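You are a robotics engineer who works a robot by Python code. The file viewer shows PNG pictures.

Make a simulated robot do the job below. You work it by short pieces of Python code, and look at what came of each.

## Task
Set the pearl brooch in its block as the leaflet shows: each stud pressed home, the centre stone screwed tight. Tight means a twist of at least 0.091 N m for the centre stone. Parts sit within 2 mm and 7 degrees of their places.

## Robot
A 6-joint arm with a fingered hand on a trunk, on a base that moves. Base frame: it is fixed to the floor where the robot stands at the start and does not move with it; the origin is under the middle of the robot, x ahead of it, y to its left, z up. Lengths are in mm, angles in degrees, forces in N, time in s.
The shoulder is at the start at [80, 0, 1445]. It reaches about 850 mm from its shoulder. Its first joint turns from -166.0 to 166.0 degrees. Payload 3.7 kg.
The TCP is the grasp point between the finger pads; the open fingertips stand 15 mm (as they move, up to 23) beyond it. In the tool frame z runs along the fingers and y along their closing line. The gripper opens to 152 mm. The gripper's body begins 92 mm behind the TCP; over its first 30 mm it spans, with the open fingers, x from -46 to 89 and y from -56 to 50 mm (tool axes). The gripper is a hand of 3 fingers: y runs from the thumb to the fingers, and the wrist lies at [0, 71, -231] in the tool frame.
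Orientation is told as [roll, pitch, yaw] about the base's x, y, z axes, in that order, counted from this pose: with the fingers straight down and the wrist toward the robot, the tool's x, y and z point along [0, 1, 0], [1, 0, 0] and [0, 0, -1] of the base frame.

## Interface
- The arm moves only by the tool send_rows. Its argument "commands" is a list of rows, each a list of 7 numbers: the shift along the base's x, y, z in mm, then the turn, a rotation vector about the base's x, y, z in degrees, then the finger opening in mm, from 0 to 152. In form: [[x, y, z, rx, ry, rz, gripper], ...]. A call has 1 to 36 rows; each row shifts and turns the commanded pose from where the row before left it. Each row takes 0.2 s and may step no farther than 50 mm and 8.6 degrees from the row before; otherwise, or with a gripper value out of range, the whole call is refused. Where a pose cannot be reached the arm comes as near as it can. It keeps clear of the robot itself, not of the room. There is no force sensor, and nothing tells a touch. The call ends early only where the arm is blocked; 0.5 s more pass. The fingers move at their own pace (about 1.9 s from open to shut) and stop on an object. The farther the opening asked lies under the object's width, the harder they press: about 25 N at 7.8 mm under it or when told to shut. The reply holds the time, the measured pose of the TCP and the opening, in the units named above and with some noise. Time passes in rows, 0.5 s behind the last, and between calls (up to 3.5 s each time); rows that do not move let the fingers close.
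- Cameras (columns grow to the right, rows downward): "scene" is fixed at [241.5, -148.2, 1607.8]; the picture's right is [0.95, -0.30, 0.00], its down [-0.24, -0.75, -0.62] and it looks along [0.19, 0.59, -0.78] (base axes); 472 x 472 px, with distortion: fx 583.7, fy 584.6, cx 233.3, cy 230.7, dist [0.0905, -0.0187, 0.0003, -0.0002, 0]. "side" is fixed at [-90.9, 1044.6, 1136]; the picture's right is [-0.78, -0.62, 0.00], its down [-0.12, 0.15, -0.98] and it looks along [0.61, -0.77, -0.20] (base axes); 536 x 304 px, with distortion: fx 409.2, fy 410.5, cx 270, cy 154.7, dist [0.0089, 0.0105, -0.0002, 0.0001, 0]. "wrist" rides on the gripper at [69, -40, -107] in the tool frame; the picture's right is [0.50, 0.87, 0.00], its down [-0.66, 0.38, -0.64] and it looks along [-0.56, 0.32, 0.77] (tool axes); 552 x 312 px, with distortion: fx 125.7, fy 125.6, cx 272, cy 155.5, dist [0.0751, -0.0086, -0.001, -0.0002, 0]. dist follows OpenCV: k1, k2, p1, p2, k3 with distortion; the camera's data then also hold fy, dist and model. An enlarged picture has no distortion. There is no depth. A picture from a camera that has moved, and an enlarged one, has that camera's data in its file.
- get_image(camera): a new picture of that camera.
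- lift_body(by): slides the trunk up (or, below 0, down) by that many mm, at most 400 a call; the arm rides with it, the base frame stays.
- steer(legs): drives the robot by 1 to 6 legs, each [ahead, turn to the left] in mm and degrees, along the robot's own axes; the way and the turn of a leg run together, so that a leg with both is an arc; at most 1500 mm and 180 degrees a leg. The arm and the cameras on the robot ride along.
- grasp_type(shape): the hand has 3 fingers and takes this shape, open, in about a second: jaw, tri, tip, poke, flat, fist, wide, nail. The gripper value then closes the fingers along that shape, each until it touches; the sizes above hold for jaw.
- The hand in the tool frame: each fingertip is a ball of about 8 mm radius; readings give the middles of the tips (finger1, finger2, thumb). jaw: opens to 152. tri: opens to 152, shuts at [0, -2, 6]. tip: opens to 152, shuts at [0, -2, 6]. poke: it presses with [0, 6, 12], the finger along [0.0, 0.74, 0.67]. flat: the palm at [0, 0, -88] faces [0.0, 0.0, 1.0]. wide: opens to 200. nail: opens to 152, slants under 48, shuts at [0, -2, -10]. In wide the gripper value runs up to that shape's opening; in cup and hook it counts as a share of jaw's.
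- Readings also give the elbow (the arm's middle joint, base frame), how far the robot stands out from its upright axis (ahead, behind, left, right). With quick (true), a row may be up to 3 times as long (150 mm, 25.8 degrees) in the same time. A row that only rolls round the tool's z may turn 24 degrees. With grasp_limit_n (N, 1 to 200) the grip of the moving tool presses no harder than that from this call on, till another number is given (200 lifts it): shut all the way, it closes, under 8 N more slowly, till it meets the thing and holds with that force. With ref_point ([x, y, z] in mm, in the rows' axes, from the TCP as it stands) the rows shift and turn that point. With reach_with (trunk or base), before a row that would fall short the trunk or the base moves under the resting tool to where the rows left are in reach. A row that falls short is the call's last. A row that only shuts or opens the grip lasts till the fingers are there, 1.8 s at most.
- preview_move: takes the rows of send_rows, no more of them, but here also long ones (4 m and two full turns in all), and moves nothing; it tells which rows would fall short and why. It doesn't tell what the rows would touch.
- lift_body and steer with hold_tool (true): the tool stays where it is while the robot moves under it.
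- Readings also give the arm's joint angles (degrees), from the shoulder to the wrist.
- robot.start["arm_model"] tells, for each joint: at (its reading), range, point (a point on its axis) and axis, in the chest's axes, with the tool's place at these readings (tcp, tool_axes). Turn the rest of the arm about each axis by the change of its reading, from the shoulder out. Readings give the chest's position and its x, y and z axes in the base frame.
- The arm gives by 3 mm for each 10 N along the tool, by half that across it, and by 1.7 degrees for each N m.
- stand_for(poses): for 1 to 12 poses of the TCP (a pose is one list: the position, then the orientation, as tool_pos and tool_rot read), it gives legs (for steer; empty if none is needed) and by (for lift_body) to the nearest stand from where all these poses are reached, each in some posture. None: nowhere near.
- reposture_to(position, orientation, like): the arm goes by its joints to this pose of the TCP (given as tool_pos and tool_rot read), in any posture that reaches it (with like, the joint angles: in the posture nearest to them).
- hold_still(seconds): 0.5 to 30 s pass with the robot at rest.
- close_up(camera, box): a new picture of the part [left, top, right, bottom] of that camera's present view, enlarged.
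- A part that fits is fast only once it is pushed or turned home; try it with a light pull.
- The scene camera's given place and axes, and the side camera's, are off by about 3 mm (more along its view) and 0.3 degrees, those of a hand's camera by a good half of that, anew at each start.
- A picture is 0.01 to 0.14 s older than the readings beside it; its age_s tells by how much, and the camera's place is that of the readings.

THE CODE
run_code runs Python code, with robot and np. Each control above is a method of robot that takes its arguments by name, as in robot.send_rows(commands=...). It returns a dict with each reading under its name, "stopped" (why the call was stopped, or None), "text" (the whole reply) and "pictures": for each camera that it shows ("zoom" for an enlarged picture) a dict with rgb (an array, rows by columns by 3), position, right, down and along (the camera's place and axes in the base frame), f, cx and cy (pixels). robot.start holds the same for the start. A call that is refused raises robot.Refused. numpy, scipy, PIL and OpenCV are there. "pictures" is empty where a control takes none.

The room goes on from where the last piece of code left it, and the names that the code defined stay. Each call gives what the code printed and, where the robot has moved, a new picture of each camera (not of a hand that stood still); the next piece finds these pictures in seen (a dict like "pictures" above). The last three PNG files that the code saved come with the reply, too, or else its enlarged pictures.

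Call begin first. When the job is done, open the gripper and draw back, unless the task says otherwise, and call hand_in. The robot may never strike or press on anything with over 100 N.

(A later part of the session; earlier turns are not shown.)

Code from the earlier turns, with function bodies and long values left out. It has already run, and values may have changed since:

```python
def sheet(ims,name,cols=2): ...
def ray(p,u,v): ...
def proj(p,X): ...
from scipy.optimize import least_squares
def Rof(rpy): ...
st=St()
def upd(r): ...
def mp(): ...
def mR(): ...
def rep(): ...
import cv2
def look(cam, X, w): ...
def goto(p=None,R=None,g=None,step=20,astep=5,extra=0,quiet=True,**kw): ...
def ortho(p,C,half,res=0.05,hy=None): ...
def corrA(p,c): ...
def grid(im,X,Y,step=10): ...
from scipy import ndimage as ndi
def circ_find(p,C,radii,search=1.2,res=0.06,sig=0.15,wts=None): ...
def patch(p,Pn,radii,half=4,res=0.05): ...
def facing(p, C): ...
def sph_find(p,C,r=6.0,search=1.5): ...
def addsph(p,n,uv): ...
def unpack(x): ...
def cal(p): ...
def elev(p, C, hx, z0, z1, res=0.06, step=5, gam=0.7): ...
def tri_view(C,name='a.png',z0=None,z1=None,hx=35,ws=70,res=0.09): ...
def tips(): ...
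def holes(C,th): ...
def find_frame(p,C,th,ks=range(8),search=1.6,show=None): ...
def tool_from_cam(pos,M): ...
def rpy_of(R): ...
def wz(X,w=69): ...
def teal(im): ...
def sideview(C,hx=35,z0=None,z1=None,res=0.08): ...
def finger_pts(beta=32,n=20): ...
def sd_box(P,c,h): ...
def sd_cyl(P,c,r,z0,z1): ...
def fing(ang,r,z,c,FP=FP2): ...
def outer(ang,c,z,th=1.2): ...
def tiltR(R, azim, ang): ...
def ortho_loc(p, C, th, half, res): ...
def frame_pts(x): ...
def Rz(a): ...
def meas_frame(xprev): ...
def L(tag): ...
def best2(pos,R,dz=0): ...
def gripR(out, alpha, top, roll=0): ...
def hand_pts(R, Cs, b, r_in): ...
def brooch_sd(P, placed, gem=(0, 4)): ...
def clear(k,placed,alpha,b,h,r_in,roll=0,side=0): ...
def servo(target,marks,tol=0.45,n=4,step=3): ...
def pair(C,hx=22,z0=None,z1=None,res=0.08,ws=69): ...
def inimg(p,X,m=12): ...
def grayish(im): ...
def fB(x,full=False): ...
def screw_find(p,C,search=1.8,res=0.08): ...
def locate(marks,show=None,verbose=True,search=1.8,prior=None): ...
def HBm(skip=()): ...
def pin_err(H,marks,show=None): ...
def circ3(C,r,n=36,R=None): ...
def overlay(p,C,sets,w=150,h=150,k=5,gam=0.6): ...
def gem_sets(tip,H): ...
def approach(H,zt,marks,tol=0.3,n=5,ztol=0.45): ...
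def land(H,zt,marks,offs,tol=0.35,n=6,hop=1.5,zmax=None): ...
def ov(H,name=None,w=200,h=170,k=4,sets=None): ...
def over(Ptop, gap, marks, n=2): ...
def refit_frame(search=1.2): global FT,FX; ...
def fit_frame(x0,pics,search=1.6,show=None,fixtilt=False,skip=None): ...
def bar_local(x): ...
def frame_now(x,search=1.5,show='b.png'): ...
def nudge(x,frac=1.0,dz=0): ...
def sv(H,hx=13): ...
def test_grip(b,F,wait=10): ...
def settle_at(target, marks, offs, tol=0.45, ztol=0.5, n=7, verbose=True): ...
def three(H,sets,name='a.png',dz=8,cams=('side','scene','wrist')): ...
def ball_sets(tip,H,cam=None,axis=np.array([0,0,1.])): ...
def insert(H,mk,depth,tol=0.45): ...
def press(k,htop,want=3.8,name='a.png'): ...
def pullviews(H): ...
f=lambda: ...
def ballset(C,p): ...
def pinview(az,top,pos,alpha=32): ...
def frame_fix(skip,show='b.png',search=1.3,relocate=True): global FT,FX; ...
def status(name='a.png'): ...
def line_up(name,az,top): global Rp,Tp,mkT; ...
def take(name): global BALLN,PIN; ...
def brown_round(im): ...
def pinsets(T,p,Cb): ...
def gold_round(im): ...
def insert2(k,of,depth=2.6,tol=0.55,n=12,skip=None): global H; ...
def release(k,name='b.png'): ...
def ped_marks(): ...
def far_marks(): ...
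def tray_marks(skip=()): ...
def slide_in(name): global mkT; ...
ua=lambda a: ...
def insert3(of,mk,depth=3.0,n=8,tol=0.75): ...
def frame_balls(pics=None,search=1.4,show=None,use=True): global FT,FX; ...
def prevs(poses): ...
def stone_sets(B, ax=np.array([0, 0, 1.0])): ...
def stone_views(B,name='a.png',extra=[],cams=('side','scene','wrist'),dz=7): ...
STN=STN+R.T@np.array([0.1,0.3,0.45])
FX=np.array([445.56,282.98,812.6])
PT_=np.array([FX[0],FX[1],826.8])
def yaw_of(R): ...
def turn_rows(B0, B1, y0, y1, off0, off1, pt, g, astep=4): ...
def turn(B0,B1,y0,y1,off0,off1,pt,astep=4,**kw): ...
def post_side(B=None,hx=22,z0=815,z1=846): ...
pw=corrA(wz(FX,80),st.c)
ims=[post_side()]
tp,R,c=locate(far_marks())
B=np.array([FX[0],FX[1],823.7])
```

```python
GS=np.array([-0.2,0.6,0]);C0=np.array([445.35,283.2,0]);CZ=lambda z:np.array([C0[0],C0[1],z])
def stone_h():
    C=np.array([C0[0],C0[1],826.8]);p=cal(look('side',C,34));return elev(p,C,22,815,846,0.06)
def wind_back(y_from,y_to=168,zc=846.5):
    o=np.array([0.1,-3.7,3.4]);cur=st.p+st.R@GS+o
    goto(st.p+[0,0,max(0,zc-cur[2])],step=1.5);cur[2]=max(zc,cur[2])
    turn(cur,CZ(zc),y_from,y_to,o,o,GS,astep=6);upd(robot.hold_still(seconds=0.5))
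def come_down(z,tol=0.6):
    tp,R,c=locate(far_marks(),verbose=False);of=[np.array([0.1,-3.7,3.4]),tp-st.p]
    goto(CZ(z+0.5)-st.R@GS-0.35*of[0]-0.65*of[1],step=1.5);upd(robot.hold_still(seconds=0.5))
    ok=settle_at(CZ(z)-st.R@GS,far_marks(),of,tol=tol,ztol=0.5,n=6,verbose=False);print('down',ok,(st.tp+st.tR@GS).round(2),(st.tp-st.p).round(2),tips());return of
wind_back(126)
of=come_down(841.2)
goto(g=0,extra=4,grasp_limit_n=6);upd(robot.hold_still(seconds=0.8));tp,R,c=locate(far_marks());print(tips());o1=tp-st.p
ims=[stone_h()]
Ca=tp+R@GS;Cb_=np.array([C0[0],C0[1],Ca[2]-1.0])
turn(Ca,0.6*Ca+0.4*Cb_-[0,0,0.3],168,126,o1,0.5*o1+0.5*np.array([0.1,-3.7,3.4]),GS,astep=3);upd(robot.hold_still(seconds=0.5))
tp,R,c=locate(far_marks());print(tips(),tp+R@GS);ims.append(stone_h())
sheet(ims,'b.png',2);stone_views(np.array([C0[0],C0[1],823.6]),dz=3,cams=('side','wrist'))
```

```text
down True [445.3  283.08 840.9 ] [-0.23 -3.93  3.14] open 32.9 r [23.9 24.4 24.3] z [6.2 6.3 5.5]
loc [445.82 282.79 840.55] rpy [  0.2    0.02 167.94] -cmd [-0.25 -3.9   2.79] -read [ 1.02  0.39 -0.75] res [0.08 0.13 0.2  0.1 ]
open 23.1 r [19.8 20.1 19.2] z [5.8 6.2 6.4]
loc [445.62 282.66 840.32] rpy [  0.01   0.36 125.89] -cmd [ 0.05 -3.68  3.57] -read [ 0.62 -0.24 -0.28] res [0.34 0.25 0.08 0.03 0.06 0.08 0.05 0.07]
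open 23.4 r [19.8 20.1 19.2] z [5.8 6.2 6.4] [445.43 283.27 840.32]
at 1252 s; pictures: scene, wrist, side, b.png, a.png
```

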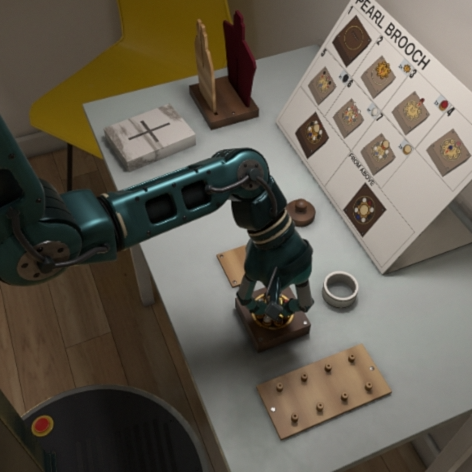

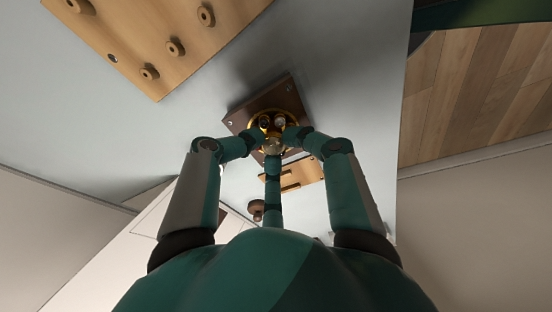

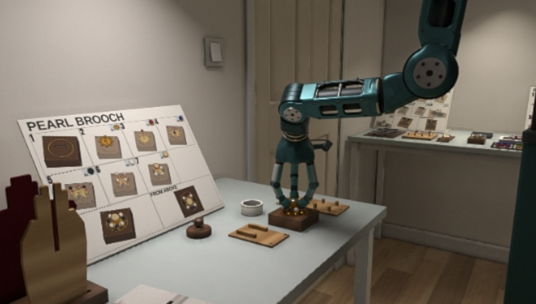

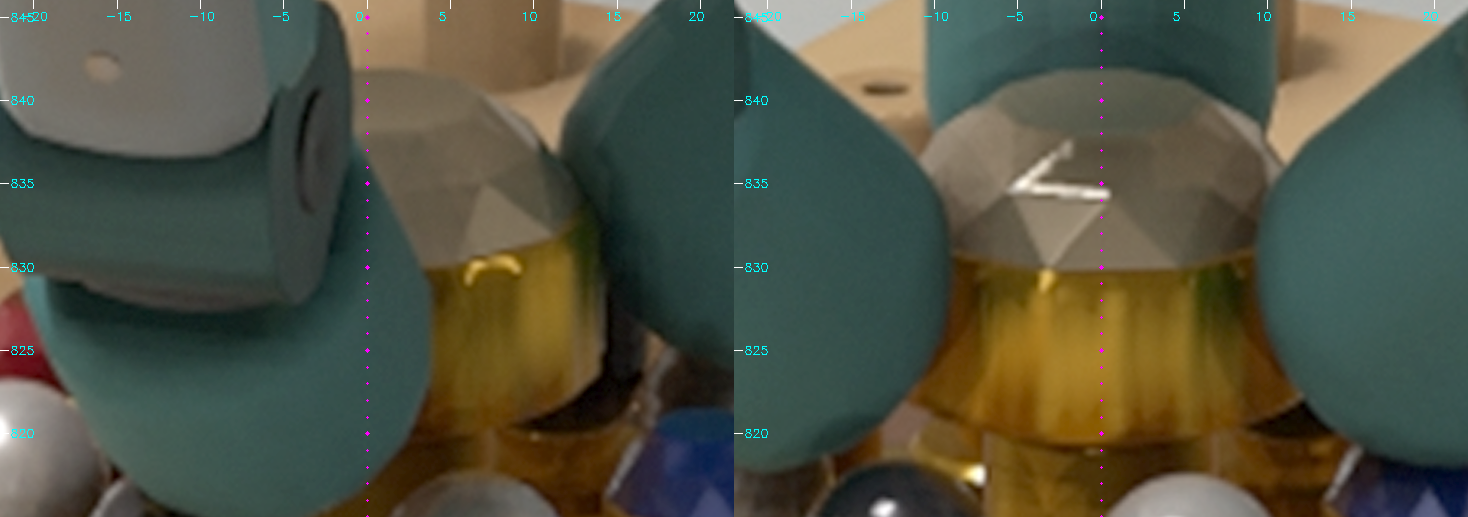

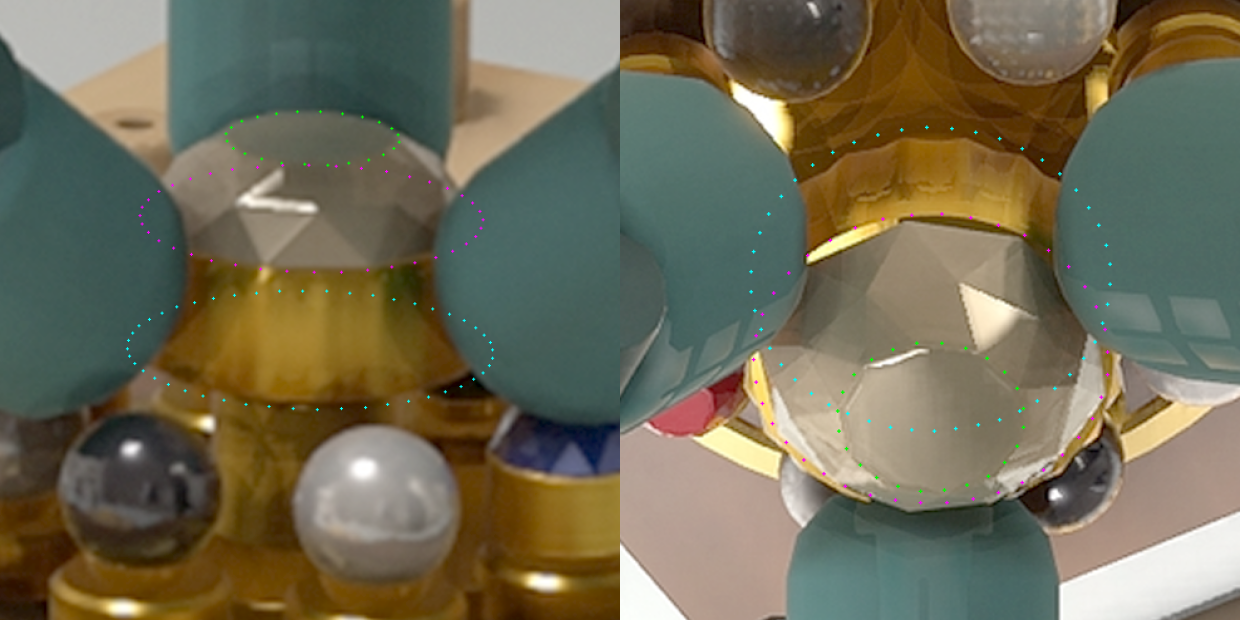

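```python
def wrist_crop(k=2,w=230):
    X=mp()+mR()@np.array([0,0.5,6.0]);p=look('wrist',X,69)
    X=p['tp']+Rof(p['tr'])@np.array([0,0.5,6.0])
    return overlay(p,X,[],w=w,h=w,k=k,gam=0.7)
oS=np.array([0.05,-3.7,3.5]);cur=st.p+st.R@GS+oS;ims=[wrist_crop()];y=126
for yn in (116,106,96):
    turn(cur,cur-[0,0,0.1],y,yn,oS,oS,GS,astep=3);cur=cur-[0,0,0.1];y=yn;upd(robot.hold_still(seconds=0.5));ims.append(wrist_crop());print(tips())
tp,R,c=locate(far_marks());print(tp+R@GS)
sheet(ims,'a.png',4);sheet([stone_h()],'b.png',1)
```

```text
open 23.3 r [19.8 20.1 19.2] z [5.8 6.2 6.4]
open 23.5 r [20.7 19.3 19.2] z [6.1 4.8 6.4]
open 23.3 r [20.7 19.6 19.2] z [6.1 6.4 6.4]
loc [446.29 282.56 840.15] rpy [ 0.12  0.3  96.04] -cmd [ 1.04 -3.77  3.7 ] -read [ 1.39 -0.44  0.55] res [0.24 0.2  0.1  0.18 0.12 0.04 0.04 0.03 0.06 0.05 0.07]
[446.42 283.18 840.15]
at 1257 s; pictures: scene, wrist, side, a.png, b.png
```

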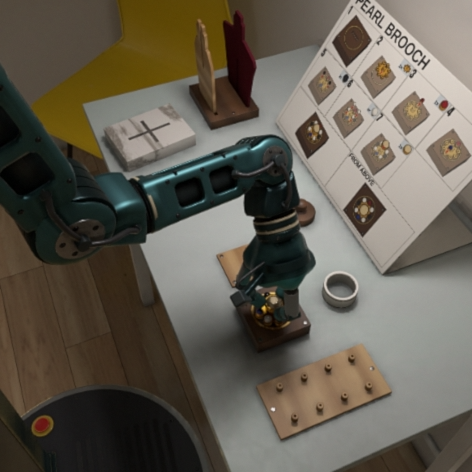

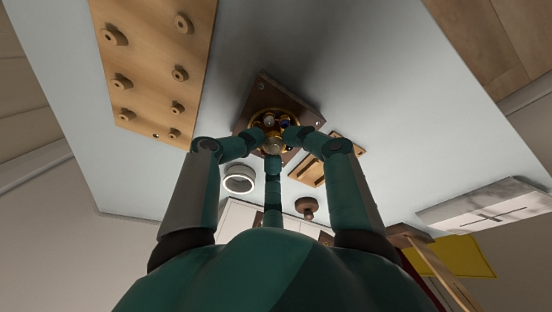

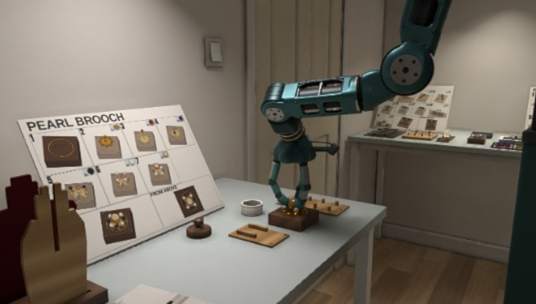

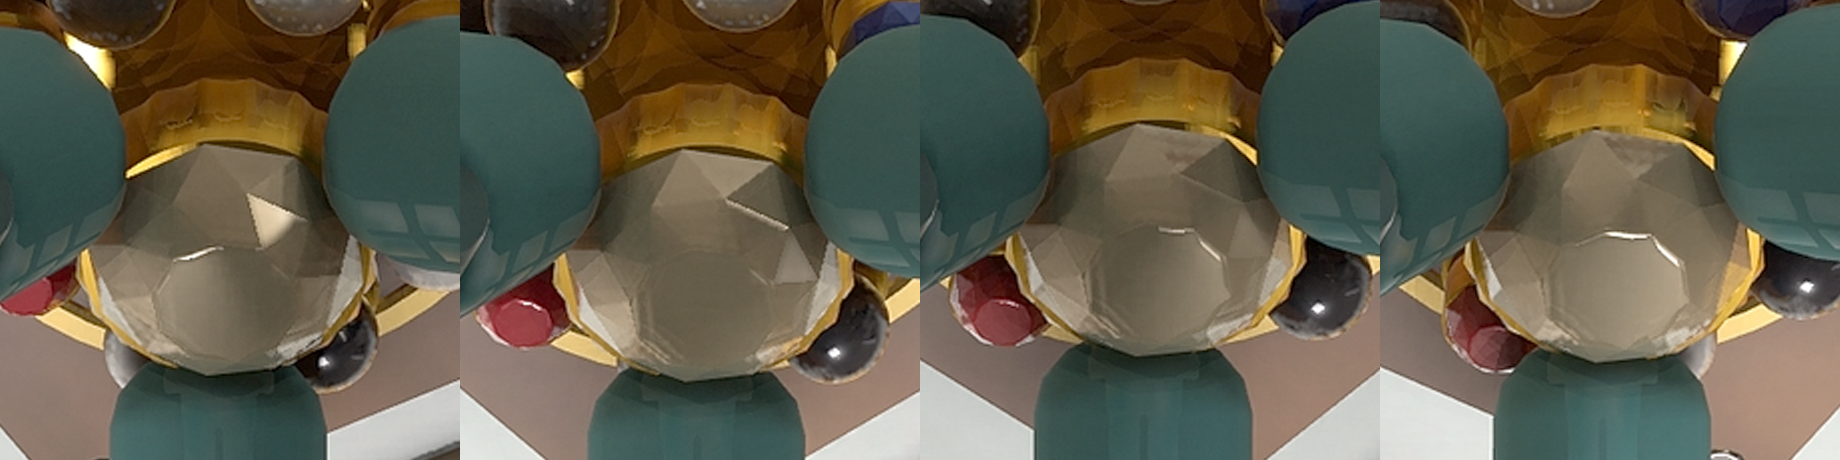

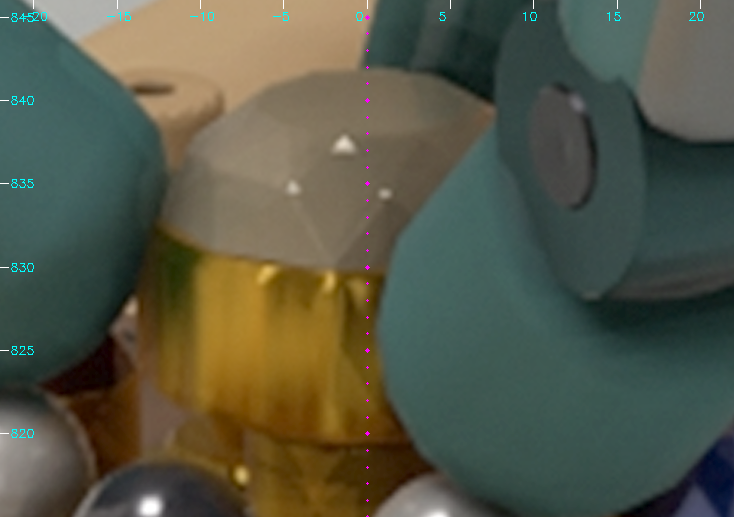

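```python
turn(cur,cur-[0.4,0,0.2],96,60,oS,oS+[-0.2,-0.5,0],GS,astep=3);upd(robot.hold_still(seconds=0.5));w_end=wrist_crop()
tp,R,c=locate(far_marks());print(tp+R@GS,tips())
def let_go():
    goto(st.p+[0,0,0.6],step=0.6);goto(g=33,extra=3);upd(robot.hold_still(seconds=0.6))
def measure():
    C=np.array([C0[0],C0[1],826.8]);p=cal(look('side',C,40))
    d=C-p['position'];d[2]=0;d/=np.linalg.norm(d);rt=np.array([d[1],-d[0],0])
    xs=np.arange(-16,16.01,0.05);zs=np.arange(845,815,-0.05);X,Z=np.meshgrid(xs,zs)
    P_=C*[1,1,0]+X[...,None]*rt+Z[...,None]*np.array([0,0,1.])-p['position'];zz=P_@p['along']
    im=cv2.remap(np.asarray(p['rgb']).astype(np.uint8),(p['cx']+p['f']*(P_@p['right'])/zz).astype(np.float32),(p['cy']+p['f']*(P_@p['down'])/zz).astype(np.float32),cv2.INTER_CUBIC).astype(float)
    im=ndi.gaussian_filter(im,(1.5,3,0));sat=(im[...,0]-im[...,2])/(im[...,0]+im[...,2]+8)
    pts=[]
    for j in np.where(np.abs(xs)<9)[0][::6]:
        col=sat[:,j];i0=np.searchsorted(-zs,-835);i=i0+np.argmax(col[i0:]>0.42);pts.append((xs[j],zs[i]))
    pts=np.array(pts);te=(p['position'][2]-833)/np.linalg.norm((C-p['position'])[:2])
    s=least_squares(lambda x:x[1]-te*np.sqrt(12.35**2-(pts[:,0]-x[0])**2)-pts[:,1],[0,834],loss='soft_l1',f_scale=0.1)
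    bz=[]
    for k in (2,3):
        Xk=holes(np.array([C0[0],C0[1],812.6]),4.0)[k]+[0,0,6.5];Pn,_,_=sph_find(p,Xk,5.85,1.6)
        o,dd=ray(p,*proj(p,Pn));t=((Xk-o)@d)/(dd@d);bz.append((o+t*dd-Xk))
    bz=np.array(bz);print('dome base z %.2f  lateral %.2f | balls dz %s lateral %s | stone bottom %.2f'%(s.x[1],s.x[0],bz[:,2].round(2),(bz@rt).round(2),s.x[1]-bz[:,2].mean()-10.15))
    return elev(p,C,26,806,846,0.07)
let_go();wind_back(60,126);M=[measure()]
sheet([w_end,M[-1]],'a.png',2)
```

```text
loc [445.13 283.71 840.52] rpy [ 0.09  0.17 60.21] -cmd [ 0.42 -3.32  4.27] -read [1.03 0.11 0.32] res [0.24 0.11 0.15 0.18 0.27 0.03 0.32 0.08 0.54 0.02 0.04 0.08 0.09 0.05]
[445.6  284.13 840.52] open 23.5 r [20.7 19.6 20.3] z [6.1 6.4 6.6]
dome base z 833.82  lateral -0.49 | balls dz [0.14 0.12] lateral [-0.52 -0.39] | stone bottom 823.54
at 1268 s; pictures: scene, wrist, side, a.png
```

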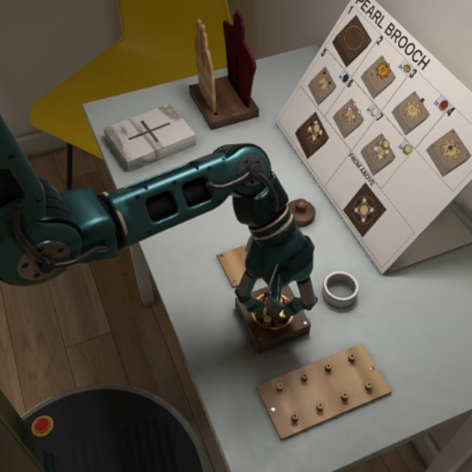

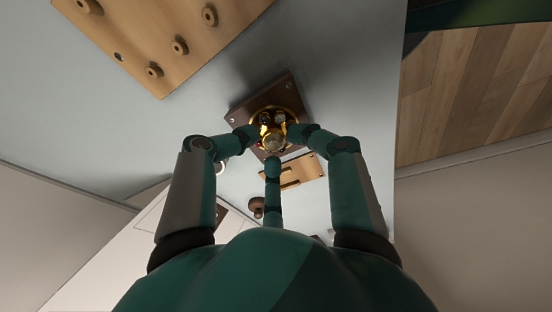

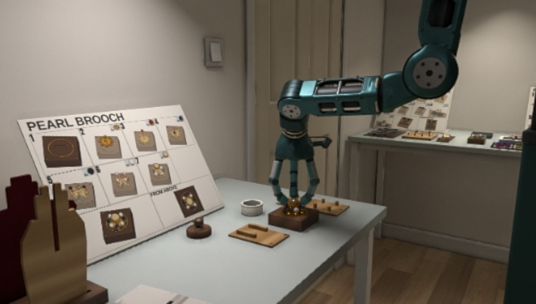

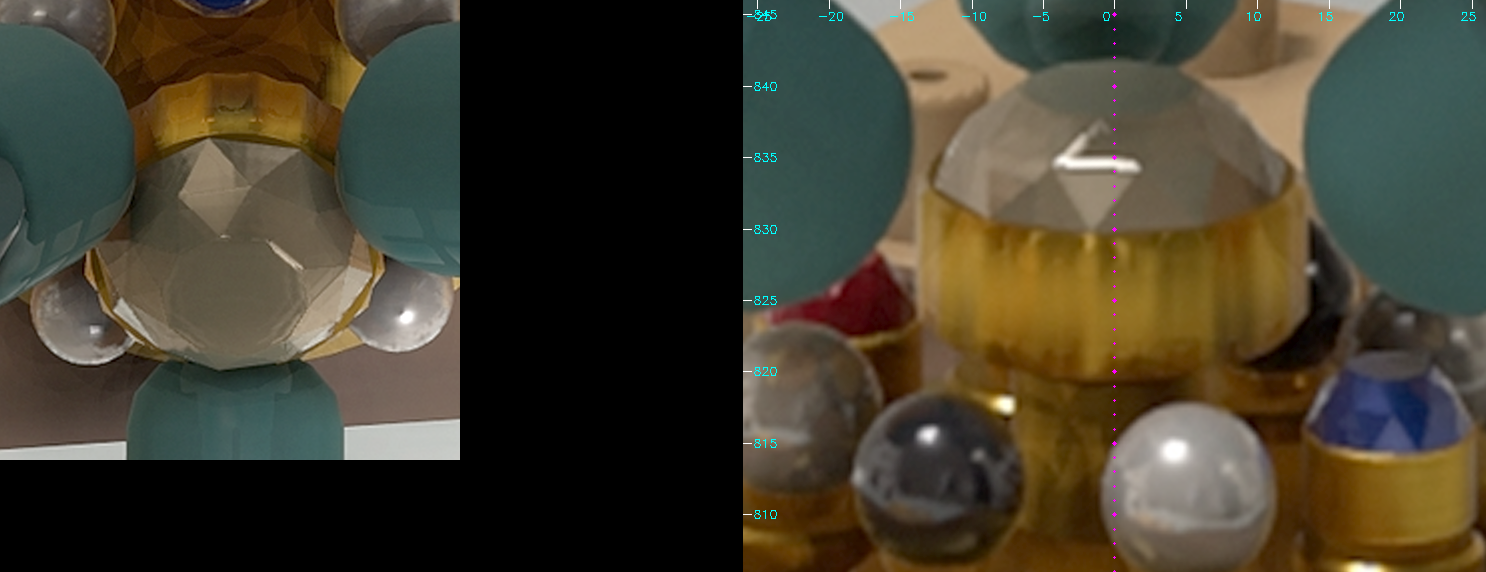

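```python
def stroke(z,force=6,push=0.7,y_from=126,y0=168,y1=60,mid=(114,)):
    wind_back(y_from,y0)
    come_down(z)
    goto(g=0,extra=4,grasp_limit_n=force);upd(robot.hold_still(seconds=0.6));tp,R,c=locate(far_marks(),verbose=False);Ca=tp+R@GS
    o1=0.5*(tp-st.p)+0.5*np.array([0.0,-3.7,3.3]);cur=st.p+st.R@GS+o1;W=[wrist_crop()];print('  gripped',Ca.round(2),tips())
    y=y0
    for yn in (*mid,y1):
        nxt=CZ(z-push);turn(cur,nxt,y,yn,o1,oS,GS,astep=3);cur=nxt;o1=oS;y=yn;upd(robot.hold_still(seconds=0.5));W.append(wrist_crop())
    tp,R,c=locate(far_marks(),verbose=False);print('  end',(tp+R@GS).round(2),(tp-st.p).round(2),tips())
    let_go();wind_back(y1,126);M.append(measure());return W
oS=np.array([0.35,-3.6,3.6])
W1=stroke(841.0);W2=stroke(841.0)
sheet(W1+W2,'a.png',3);sheet(M[-2:],'b.png',2)
```

```text
down True [445.42 282.61 840.58] [ 1.72 -3.74  3.21] open 33.5 r [24.8 24.7 25.5] z [6.1 6.2 6.2]
  gripped [445.94 283.03 840.36] open 22.1 r [20.5 20.5 17.9] z [6.2 6.5 5.6]
  end [446.29 282.8  843.68] [ 1.29 -4.    6.98] open 23.1 r [18.6 17.1 16.6] z [5.5 5.4 4.7]
code165:16: RuntimeWarning: invalid value encountered in sqrt
  s=least_squares(lambda x:x[1]-te*np.sqrt(12.35**2-(pts[:,0]-x[0])**2)-pts[:,1],[0,834],loss='soft_l1',f_scale=0.1)
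dome base z 833.36  lateral -0.51 | balls dz [-0.1  -0.13] lateral [-0.93 -0.78] | stone bottom 823.32
down True [445.51 283.76 841.  ] [ 1.86 -3.41  3.65] open 32.5 r [23.9 24.4 25.2] z [5.3 6.2 5.5]
  gripped [445.35 283.87 842.03] open 24.1 r [19.7 19.7 18.4] z [5.6 6.6 5.2]
  end [446.28 283.7  845.24] [ 1.28 -3.11  8.54] open 22.0 r [15.5 15.3 13.4] z [4.1 4.1 2.3]
dome base z 833.21  lateral -0.40 | balls dz [ 0.01 -0.08] lateral [-0.81 -0.69] | stone bottom 823.10
at 1318 s; pictures: scene, wrist, side, a.png, b.png
```

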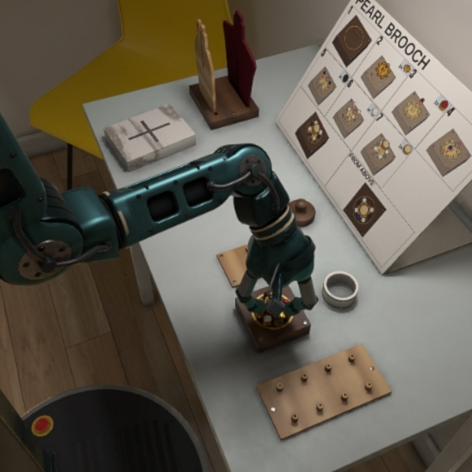

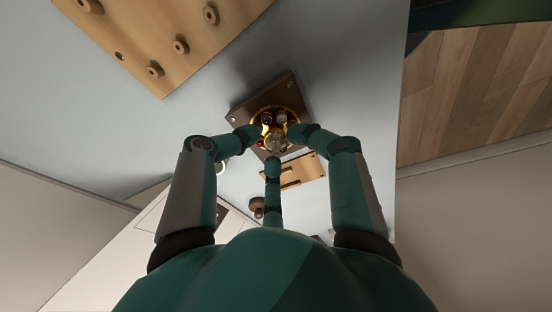

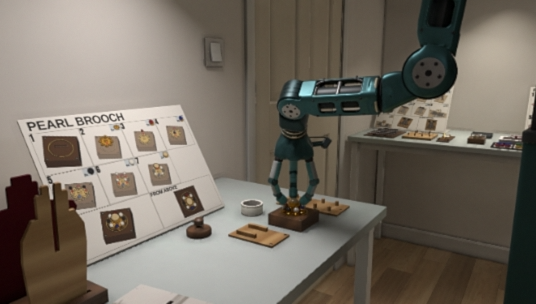

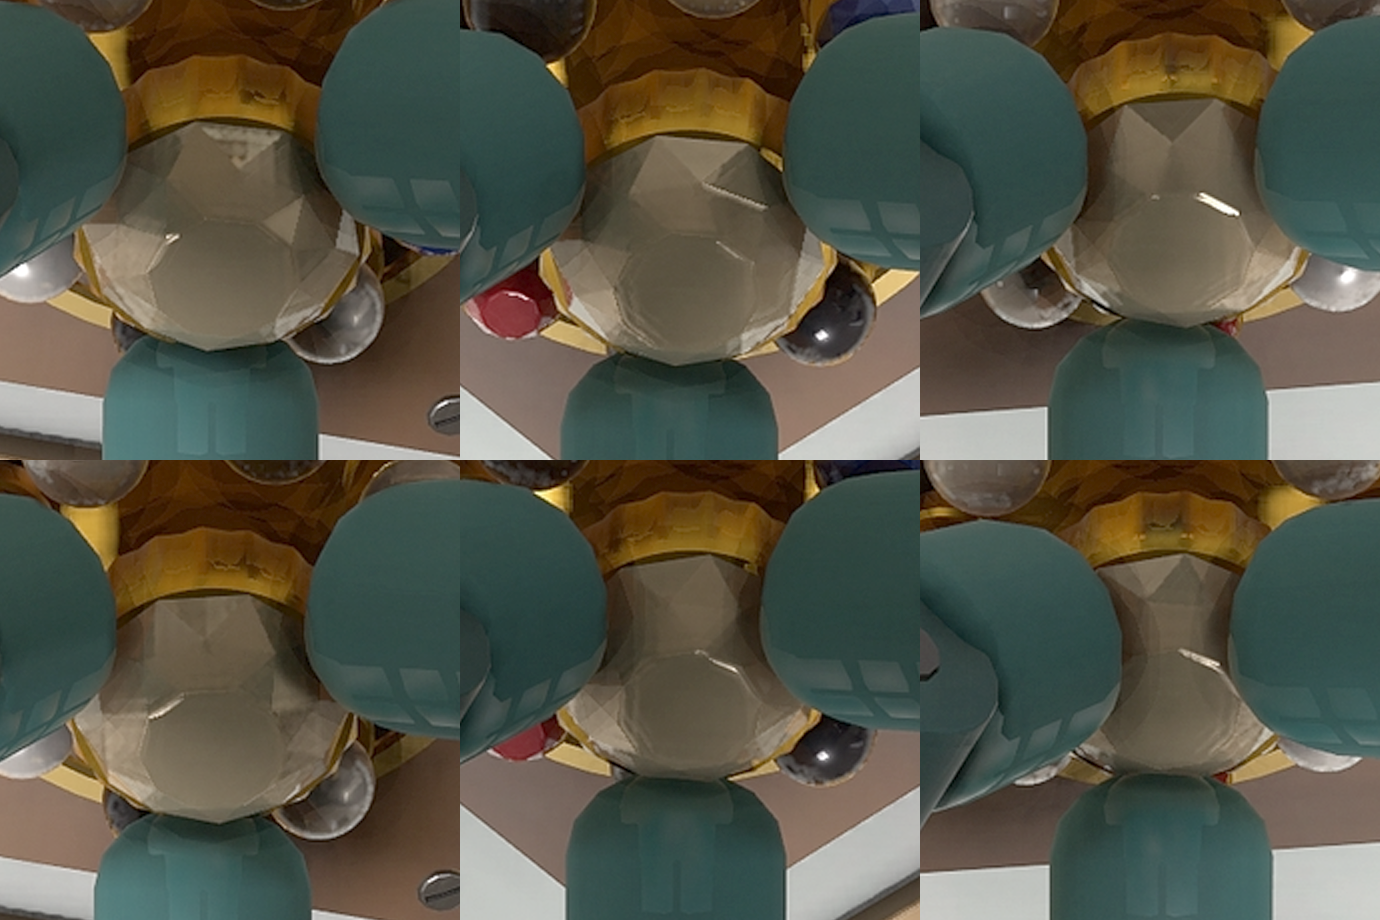

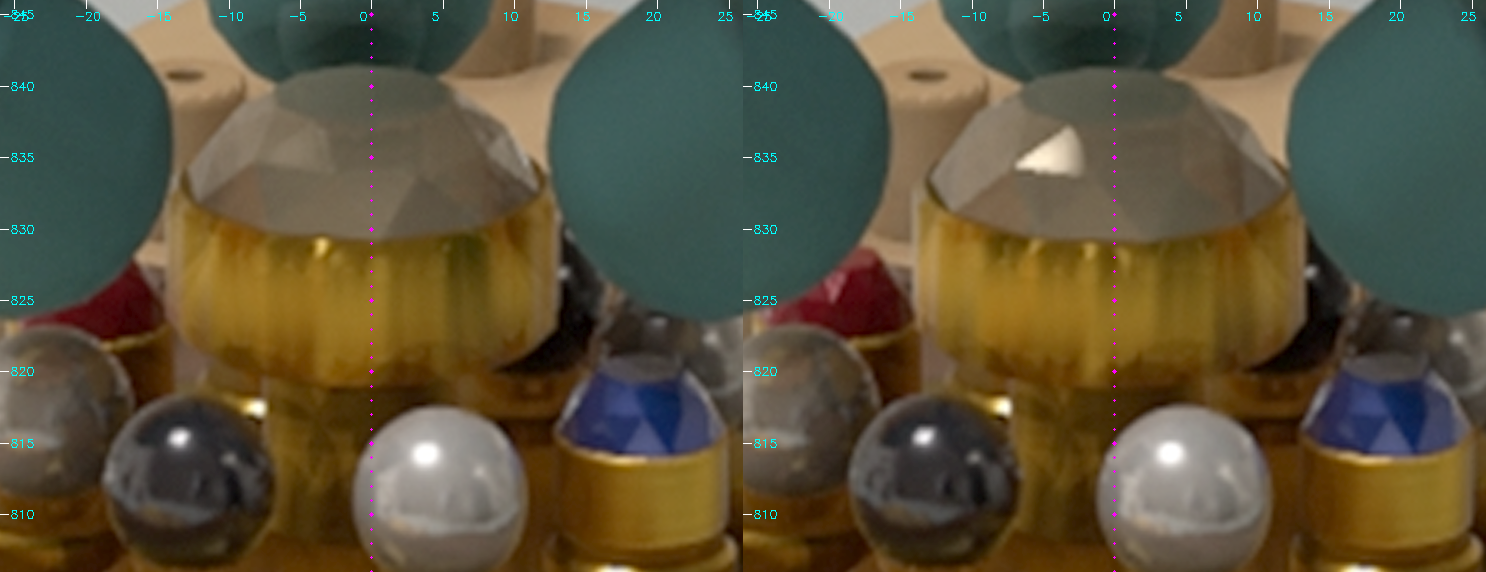

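```python
for fn in ('wind_back','come_down','stroke'):
    pass
OB=np.array([1.3,-3.7,3.4]);oS=np.array([0.9,-3.6,3.6])
def wind_back(y_from,y_to=168,zc=846.5):
    cur=st.p+st.R@GS+OB
    goto(st.p+[0,0,max(0,zc-cur[2])],step=1.5);cur[2]=max(zc,cur[2])
    turn(cur,CZ(zc),y_from,y_to,OB,OB,GS,astep=6);upd(robot.hold_still(seconds=0.5))
def come_down(z,tol=0.7):
    goto(CZ(z+0.4)-st.R@GS-OB,step=1.5);upd(robot.hold_still(seconds=0.5));of=[OB]
    ok=settle_at(CZ(z)-st.R@GS,far_marks(),of,tol=tol,ztol=0.5,n=6,verbose=False);print('down',ok,(st.tp+st.tR@GS).round(2),(st.tp-st.p).round(2),tips());return of
def stroke(z,force=4,push=1.5,y_from=126,y0=168,y1=60,mid=(114,)):
    wind_back(y_from,y0)
    come_down(z);o1=0.6*(st.tp-st.p)+0.4*OB
    goto(g=0,extra=4,grasp_limit_n=force);goto(st.p-[0,0,push*0.6],step=0.5);cur=st.p+st.R@GS+o1;W=[wrist_crop()];print('  gripped',tips())
    y=y0
    for yn in (*mid,y1):
        nxt=CZ(z-push);turn(cur,nxt,y,yn,o1,oS,GS,astep=3);cur=nxt;o1=oS;y=yn;W.append(wrist_crop())
    tp,R,c=locate(far_marks(),verbose=False);print('  end',(tp+R@GS).round(2),(tp-st.p).round(2),tips())
    goto(st.p+[0,0,push+0.3],g=33,step=0.5,extra=3);upd(robot.hold_still(seconds=0.5))
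    wind_back(y1,126);M.append(measure());return W
import warnings;warnings.filterwarnings('ignore')
W=[]
for i in range(3): W+=stroke(840.7)
sheet([cv2.resize(w,(345,345),interpolation=cv2.INTER_AREA) for w in W],'a.png',3);sheet(M[-1:],'b.png',1)
```

```text
down True [445.18 283.43 840.85] [ 1.84 -2.75  5.08] open 32.2 r [25.6 25.9 25.3] z [6.  6.2 6.2]
  gripped open 23.1 r [19.6 20.2 18.5] z [6.  5.3 7.1]
  end [446.1  282.39 841.05] [ 1.65 -4.41  5.45] open 22.8 r [19.6 20.5 19.3] z [6.  5.  6.2]
dome base z 833.28  lateral -0.26 | balls dz [0.18 0.2 ] lateral [-0.38 -0.22] | stone bottom 822.94
down True [445.72 283.29 841.09] [ 2.04 -3.3   4.37] open 34.0 r [24.  25.7 24.7] z [5.4 6.7 5.9]
  gripped open 23.3 r [18.9 19.8 18.5] z [5.7 6.3 5.7]
  end [446.31 282.93 842.59] [ 1.86 -3.87  6.99] open 23.8 r [18.4 18.6 18.7] z [4.7 5.4 6.3]
dome base z 833.02  lateral -0.21 | balls dz [0.16 0.21] lateral [-0.35 -0.17] | stone bottom 822.69
down True [445.67 283.3  840.89] [ 2.15 -4.26  3.81] open 32.9 r [24.3 25.  24.4] z [5.8 6.9 6.3]
  gripped open 24.5 r [19.4 21.1 19.4] z [5.7 5.7 6.3]
  end [446.06 282.56 843.34] [ 1.61 -4.24  7.74] open 23.2 r [18.7 17.9 16.6] z [4.8 4.8 5. ]
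dome base z 832.86  lateral -0.11 | balls dz [0.18 0.24] lateral [-0.34 -0.16] | stone bottom 822.50
at 1389 s; pictures: scene, wrist, side, a.png, b.png
```

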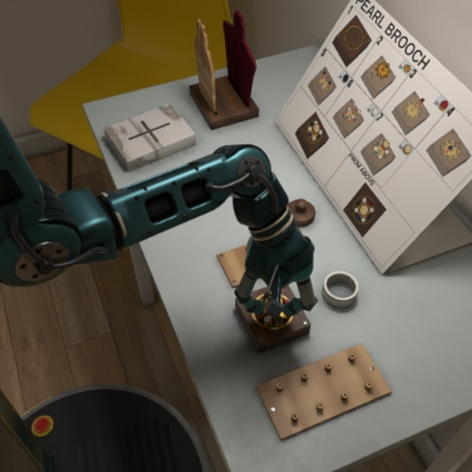

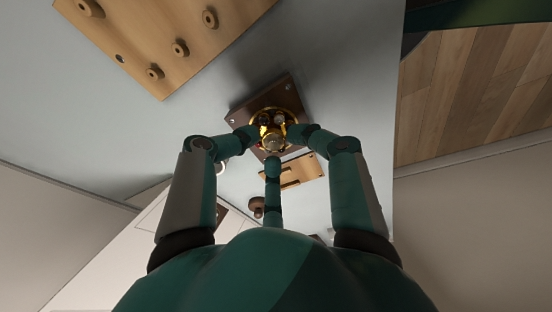

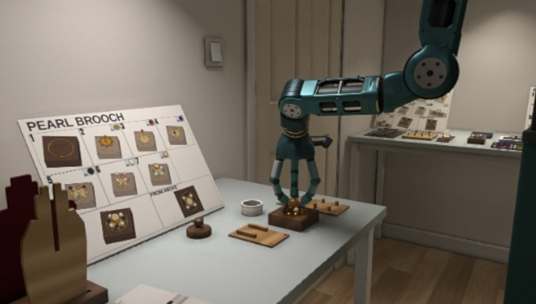

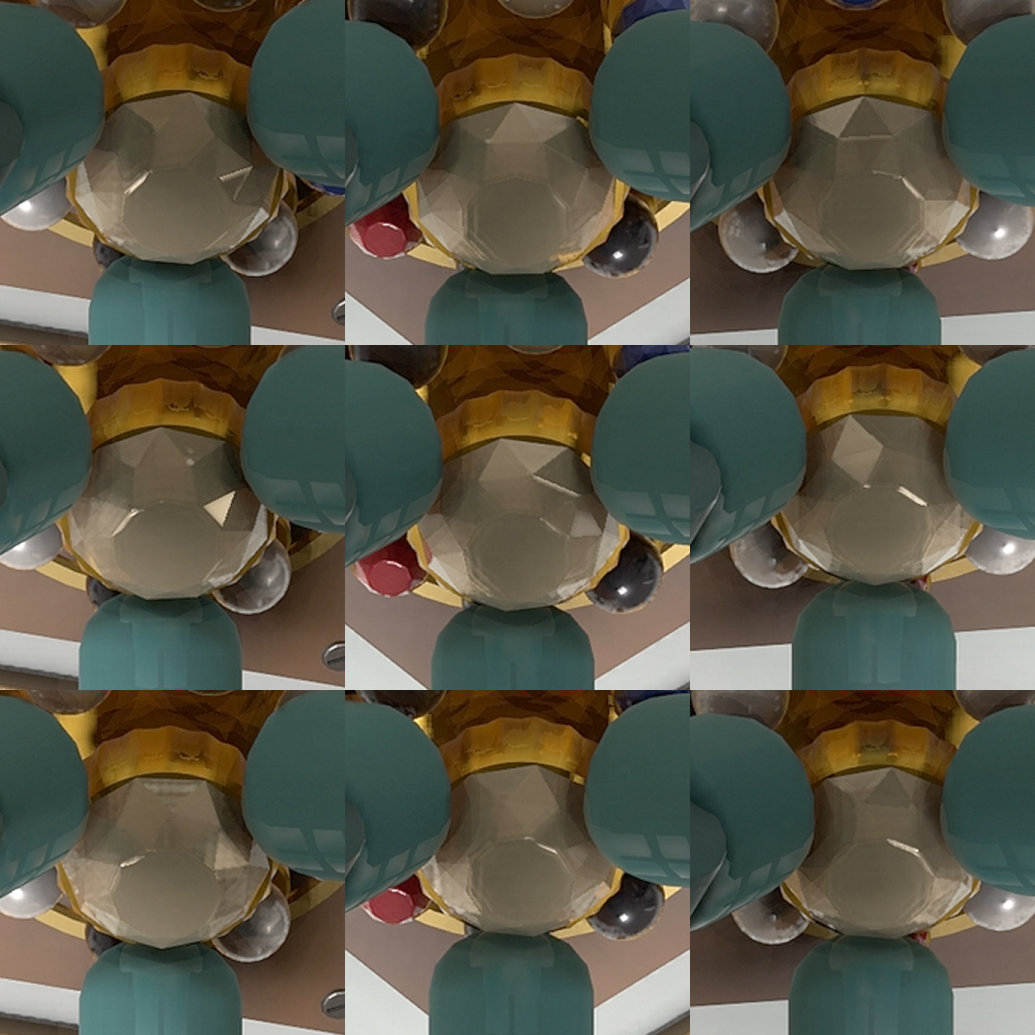

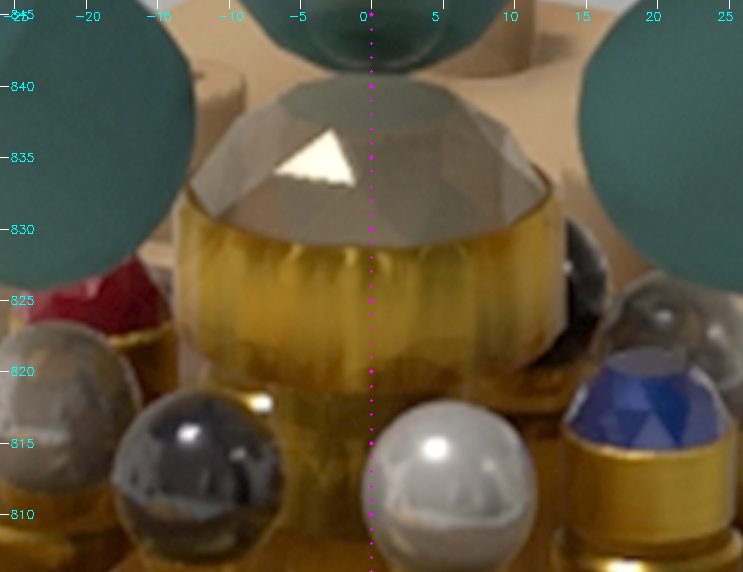

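```python
OB=np.array([1.9,-3.6,4.2]);oS=np.array([1.6,-4.1,4.1])
W=[]
for i in range(3): W+=stroke(840.4)
sheet([cv2.resize(w,(345,345),interpolation=cv2.INTER_AREA) for w in W],'a.png',3);sheet(M[-1:],'b.png',1)
```

```text
down True [445.09 283.33 840.55] [ 1.84 -4.01  5.64] open 32.6 r [24.7 24.  23.1] z [5.7 5.9 5.4]
  gripped open 23.3 r [19.7 20.4 18.9] z [6.2 6.  6.1]
  end [445.72 282.26 840.86] [ 1.97 -5.04  6.06] open 22.7 r [19.1 20.1 18.5] z [5.1 6.2 5.7]
dome base z 832.53  lateral 0.12 | balls dz [0.22 0.12] lateral [-0.24 -0.18] | stone bottom 822.22
down True [444.96 283.2  840.88] [ 1.65 -4.48  4.92] open 33.1 r [24.7 24.4 25.3] z [5.7 6.8 5.7]
  gripped open 22.4 r [19.3 19.3 18.4] z [6.4 6.3 6.4]
  end [446.93 282.29 840.28] [ 3.19 -5.01  5.48] open 23.3 r [21.2 18.  18.4] z [6.1 6.1 6.4]
dome base z 832.27  lateral 0.03 | balls dz [0.2  0.09] lateral [-0.52 -0.44] | stone bottom 821.98
down True [445.08 283.22 840.53] [ 1.83 -4.29  4.3 ] open 34.4 r [25.  24.  24.3] z [6.2 6.3 6. ]
  gripped open 22.5 r [20.  20.3 18. ] z [5.8 6.3 5.7]
  end [445.84 283.03 841.91] [ 2.1  -4.28  7.11] open 24.2 r [18.5 19.1 17.3] z [3.2 5.  4.8]
dome base z 832.12  lateral -0.08 | balls dz [0.2  0.09] lateral [-0.52 -0.41] | stone bottom 821.82
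at 1460 s; pictures: scene, wrist, side, a.png, b.png
```

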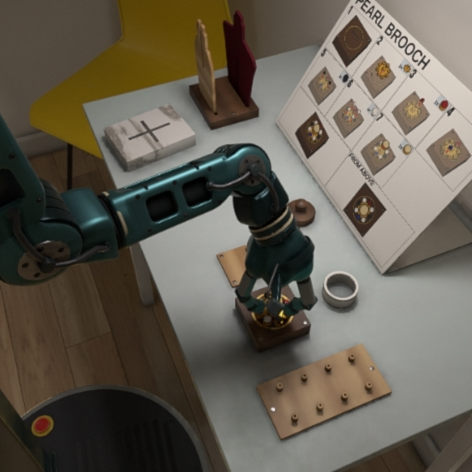

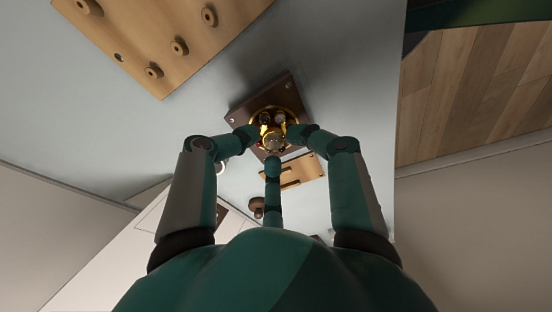

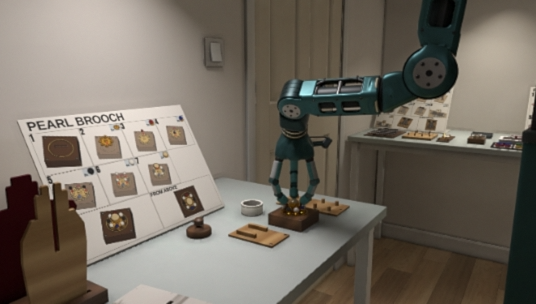

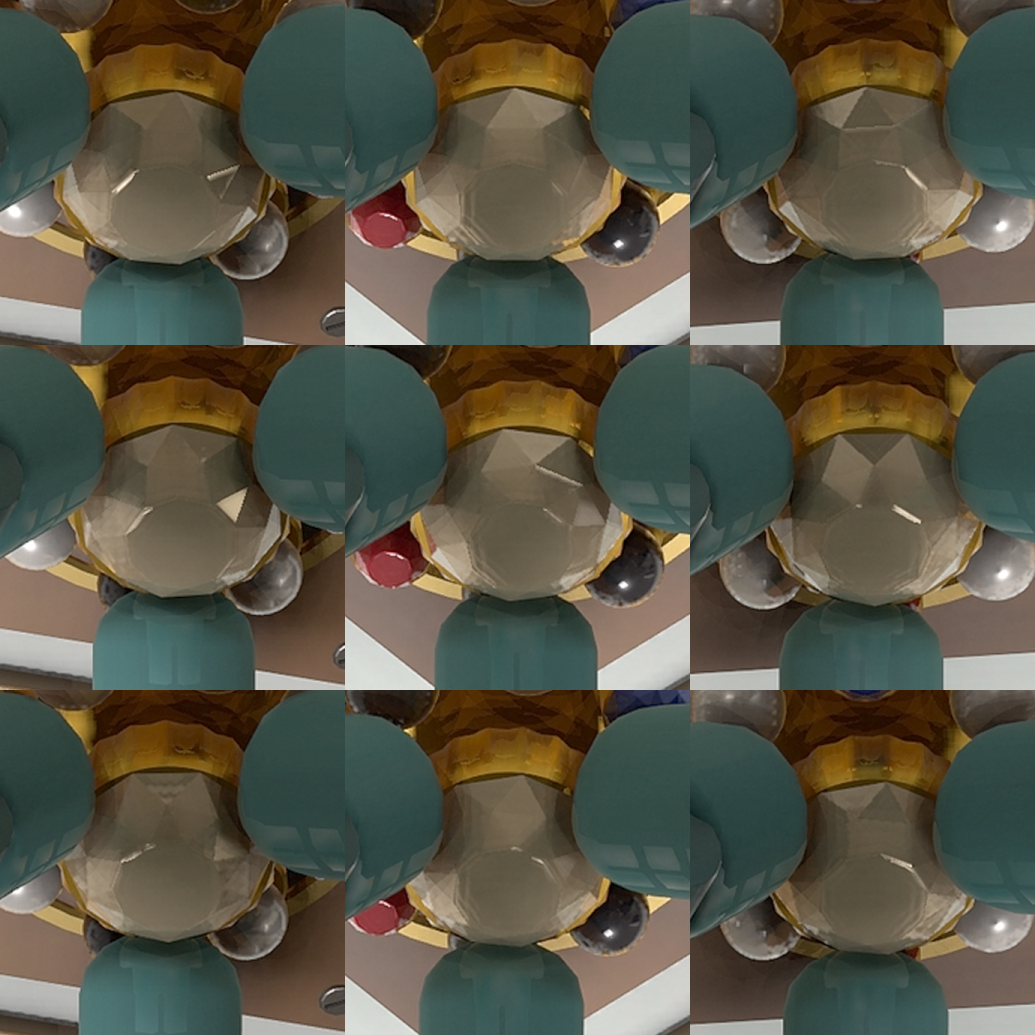

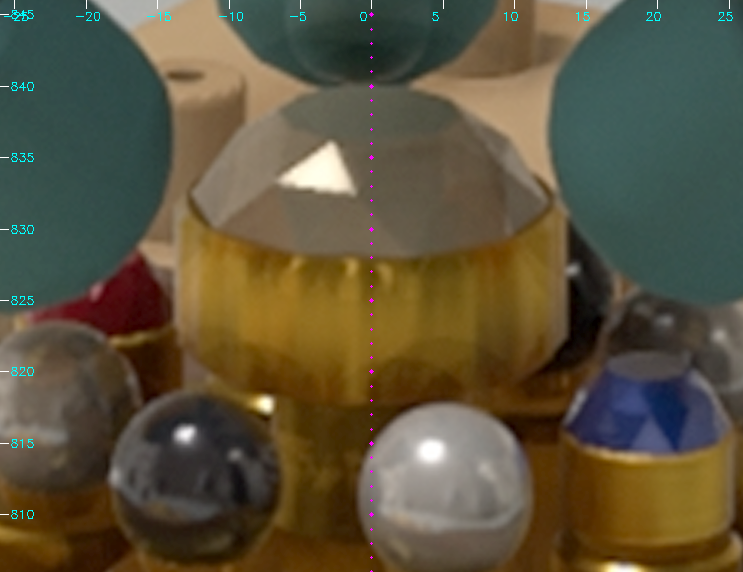

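```python
def stone_angle(zb,show=None):
    X=mp()+mR()@np.array([0,0.5,8.0]);p=wz(X);C=np.array([C0[0],C0[1]+0.2,zb])
    az=np.degrees(np.arctan2(*(p['position']-C)[[1,0]]))
    im,Xg,Yg=ortho(p,C,18,0.06);im=ndi.gaussian_filter(im.astype(float),(1.5,1.5,0))
    sat=(im[...,0]-im[...,2])/(im[...,0]+im[...,2]+8);tl=im[...,1]>im[...,0]*1.03
    at=lambda A,x,y:ndi.map_coordinates(A.astype(float),[(Yg[0,0]-y)/0.06,(x-Xg[0,0])/0.06],order=1)
    c=C[:2].copy();best=None
    for it in range(2):
        pts=[];rs=np.arange(9.5,15.5,0.03)
        for th in np.radians(az+np.arange(-125,126,1.5)):
            x=c[0]+rs*np.cos(th);y=c[1]+rs*np.sin(th);s_=at(sat,x,y);t_=at(tl,x,y)
            i=np.argmax(s_>0.45)
            if i>5 and t_[max(0,i-25):i+12].max()<0.5: pts.append((x[i],y[i]))
        pts=np.array(pts)
        def f(v):
            d=pts-v[:2];a=(np.degrees(np.arctan2(d[:,1],d[:,0]))-v[2])%36-18
            return np.hypot(*d.T)*np.cos(np.radians(a))-v[3]*np.cos(np.radians(18))
        best=min((least_squares(f,[c[0],c[1],ph,12.6],loss='cauchy',f_scale=0.1) for ph in (0,9,18,27)),key=lambda s:s.cost);c=best.x[:2]
    if show is not None:
        I=(255*(im/255.)**0.7).astype(np.uint8)
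        for k in range(10):
            a=np.radians(best.x[2]+36*k);cv2.circle(I,(int((c[0]+best.x[3]*np.cos(a)-Xg[0,0])/0.06),int((Yg[0,0]-c[1]-best.x[3]*np.sin(a))/0.06)),4,(255,0,255),-1)
        show.append(cv2.resize(I,(300,300),interpolation=cv2.INTER_AREA))
    return best.x[2]%36,best.x[3],float(np.median(np.abs(best.fun))),len(pts)
def stroke2(z,zb,force=4,push=1.5,y_from=126,y0=168,ys=range(156,59,-12),stop_stall=True):
    wind_back(y_from,y0)
    come_down(z);o1=0.6*(st.tp-st.p)+0.4*OB;W=[]
    a0=stone_angle(zb,W);print('  open   angle %.1f r %.2f res %.2f n %d'%a0)
    goto(g=0,extra=4,grasp_limit_n=force);goto(st.p-[0,0,push*0.6],step=0.5);cur=st.p+st.R@GS+o1
    a=stone_angle(zb,W);print('  gripped angle %.1f r %.2f res %.2f n %d'%a,tips());y=y0;stall=0
    for yn in ys:
        nxt=CZ(z-push);turn(cur,nxt,y,yn,o1,oS,GS,astep=3);cur=nxt;o1=oS
        b=stone_angle(zb,W);d=(a[0]-b[0]+12)%36-12;print('  yaw %d stone turned %.1f of %d  angle %.1f r %.2f res %.2f n %d'%(yn,d,y-yn,*b),'z',mp()[2].round(1),tips())
        stall=stall+1 if d<0.25*(y-yn) else 0;a=b;y=yn
        if stop_stall and stall>=2: break
    tp,R,c=locate(far_marks(),verbose=False);print('  end',(tp+R@GS).round(2),(tp-st.p).round(2),tips())
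    goto(st.p+[0,0,push+0.3],g=33,step=0.5,extra=3);upd(robot.hold_still(seconds=0.5))
    wind_back(y,126);M.append(measure());print('  after  angle %.1f r %.2f res %.2f n %d'%stone_angle(zb,W));return W
OB=np.array([1.8,-4.1,4.6]);oS=np.array([2.0,-4.6,4.4])
W=stroke2(840.2,831.9)
sheet(W,'a.png',6);sheet(M[-1:],'b.png',1)
```

```text
down True [445.54 282.95 840.3 ] [ 2.91 -3.93  5.11] open 32.5 r [22.8 25.7 25.1] z [6.  5.7 5.7]
  open   angle 29.4 r 12.65 res 0.05 n 166
  gripped angle 29.1 r 12.66 res 0.03 n 109 open 22.1 r [20.1 20.6 18.4] z [5.5 6.4 5.4]
  yaw 156 stone turned 10.1 of 12  angle 18.9 r 12.72 res 0.06 n 111 z 840.3 open 22.5 r [20.1 20.6 16.6] z [5.5 6.4 5.9]
  yaw 144 stone turned 11.5 of 12  angle 7.4 r 12.64 res 0.07 n 107 z 840.1 open 22.7 r [20.1 20.6 16.6] z [5.5 6.4 5.9]
  yaw 132 stone turned 6.8 of 12  angle 0.6 r 12.62 res 0.06 n 109 z 840.4 open 21.2 r [20.8 19.8 16.6] z [6.2 6.3 5.9]
  yaw 120 stone turned 10.9 of 12  angle 25.7 r 12.87 res 0.07 n 125 z 840.1 open 21.0 r [20.8 19.8 16.6] z [6.2 6.3 5.9]
  yaw 108 stone turned 11.1 of 12  angle 14.6 r 12.65 res 0.08 n 115 z 840.4 open 20.5 r [20.8 19.8 18.4] z [6.2 6.3 6.2]
  yaw 96 stone turned 10.3 of 12  angle 4.3 r 12.58 res 0.07 n 101 z 841.4 open 21.3 r [20.  19.8 17.7] z [5.7 6.3 5.1]
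  yaw 84 stone turned 12.6 of 12  angle 27.7 r 12.53 res 0.08 n 97 z 841.5 open 21.3 r [20.  19.8 18.3] z [5.7 6.3 5.5]
  yaw 72 stone turned 11.7 of 12  angle 16.0 r 12.85 res 0.04 n 112 z 840.7 open 21.9 r [20.  19.8 18.3] z [5.7 6.3 5.5]
  yaw 60 stone turned 11.2 of 12  angle 4.8 r 12.75 res 0.05 n 112 z 841.0 open 22.0 r [20.  19.8 18.3] z [5.7 6.3 5.5]
  end [445.65 282.32 840.49] [ 2.3  -5.48  6.19] open 22.0 r [20.  19.8 18.3] z [5.7 6.3 5.5]
dome base z 831.87  lateral 0.23 | balls dz [0.03 0.12] lateral [0.43 0.64] | stone bottom 821.65
  after  angle 7.0 r 12.42 res 0.18 n 146
at 1487 s; pictures: scene, wrist, side, a.png, b.png
```

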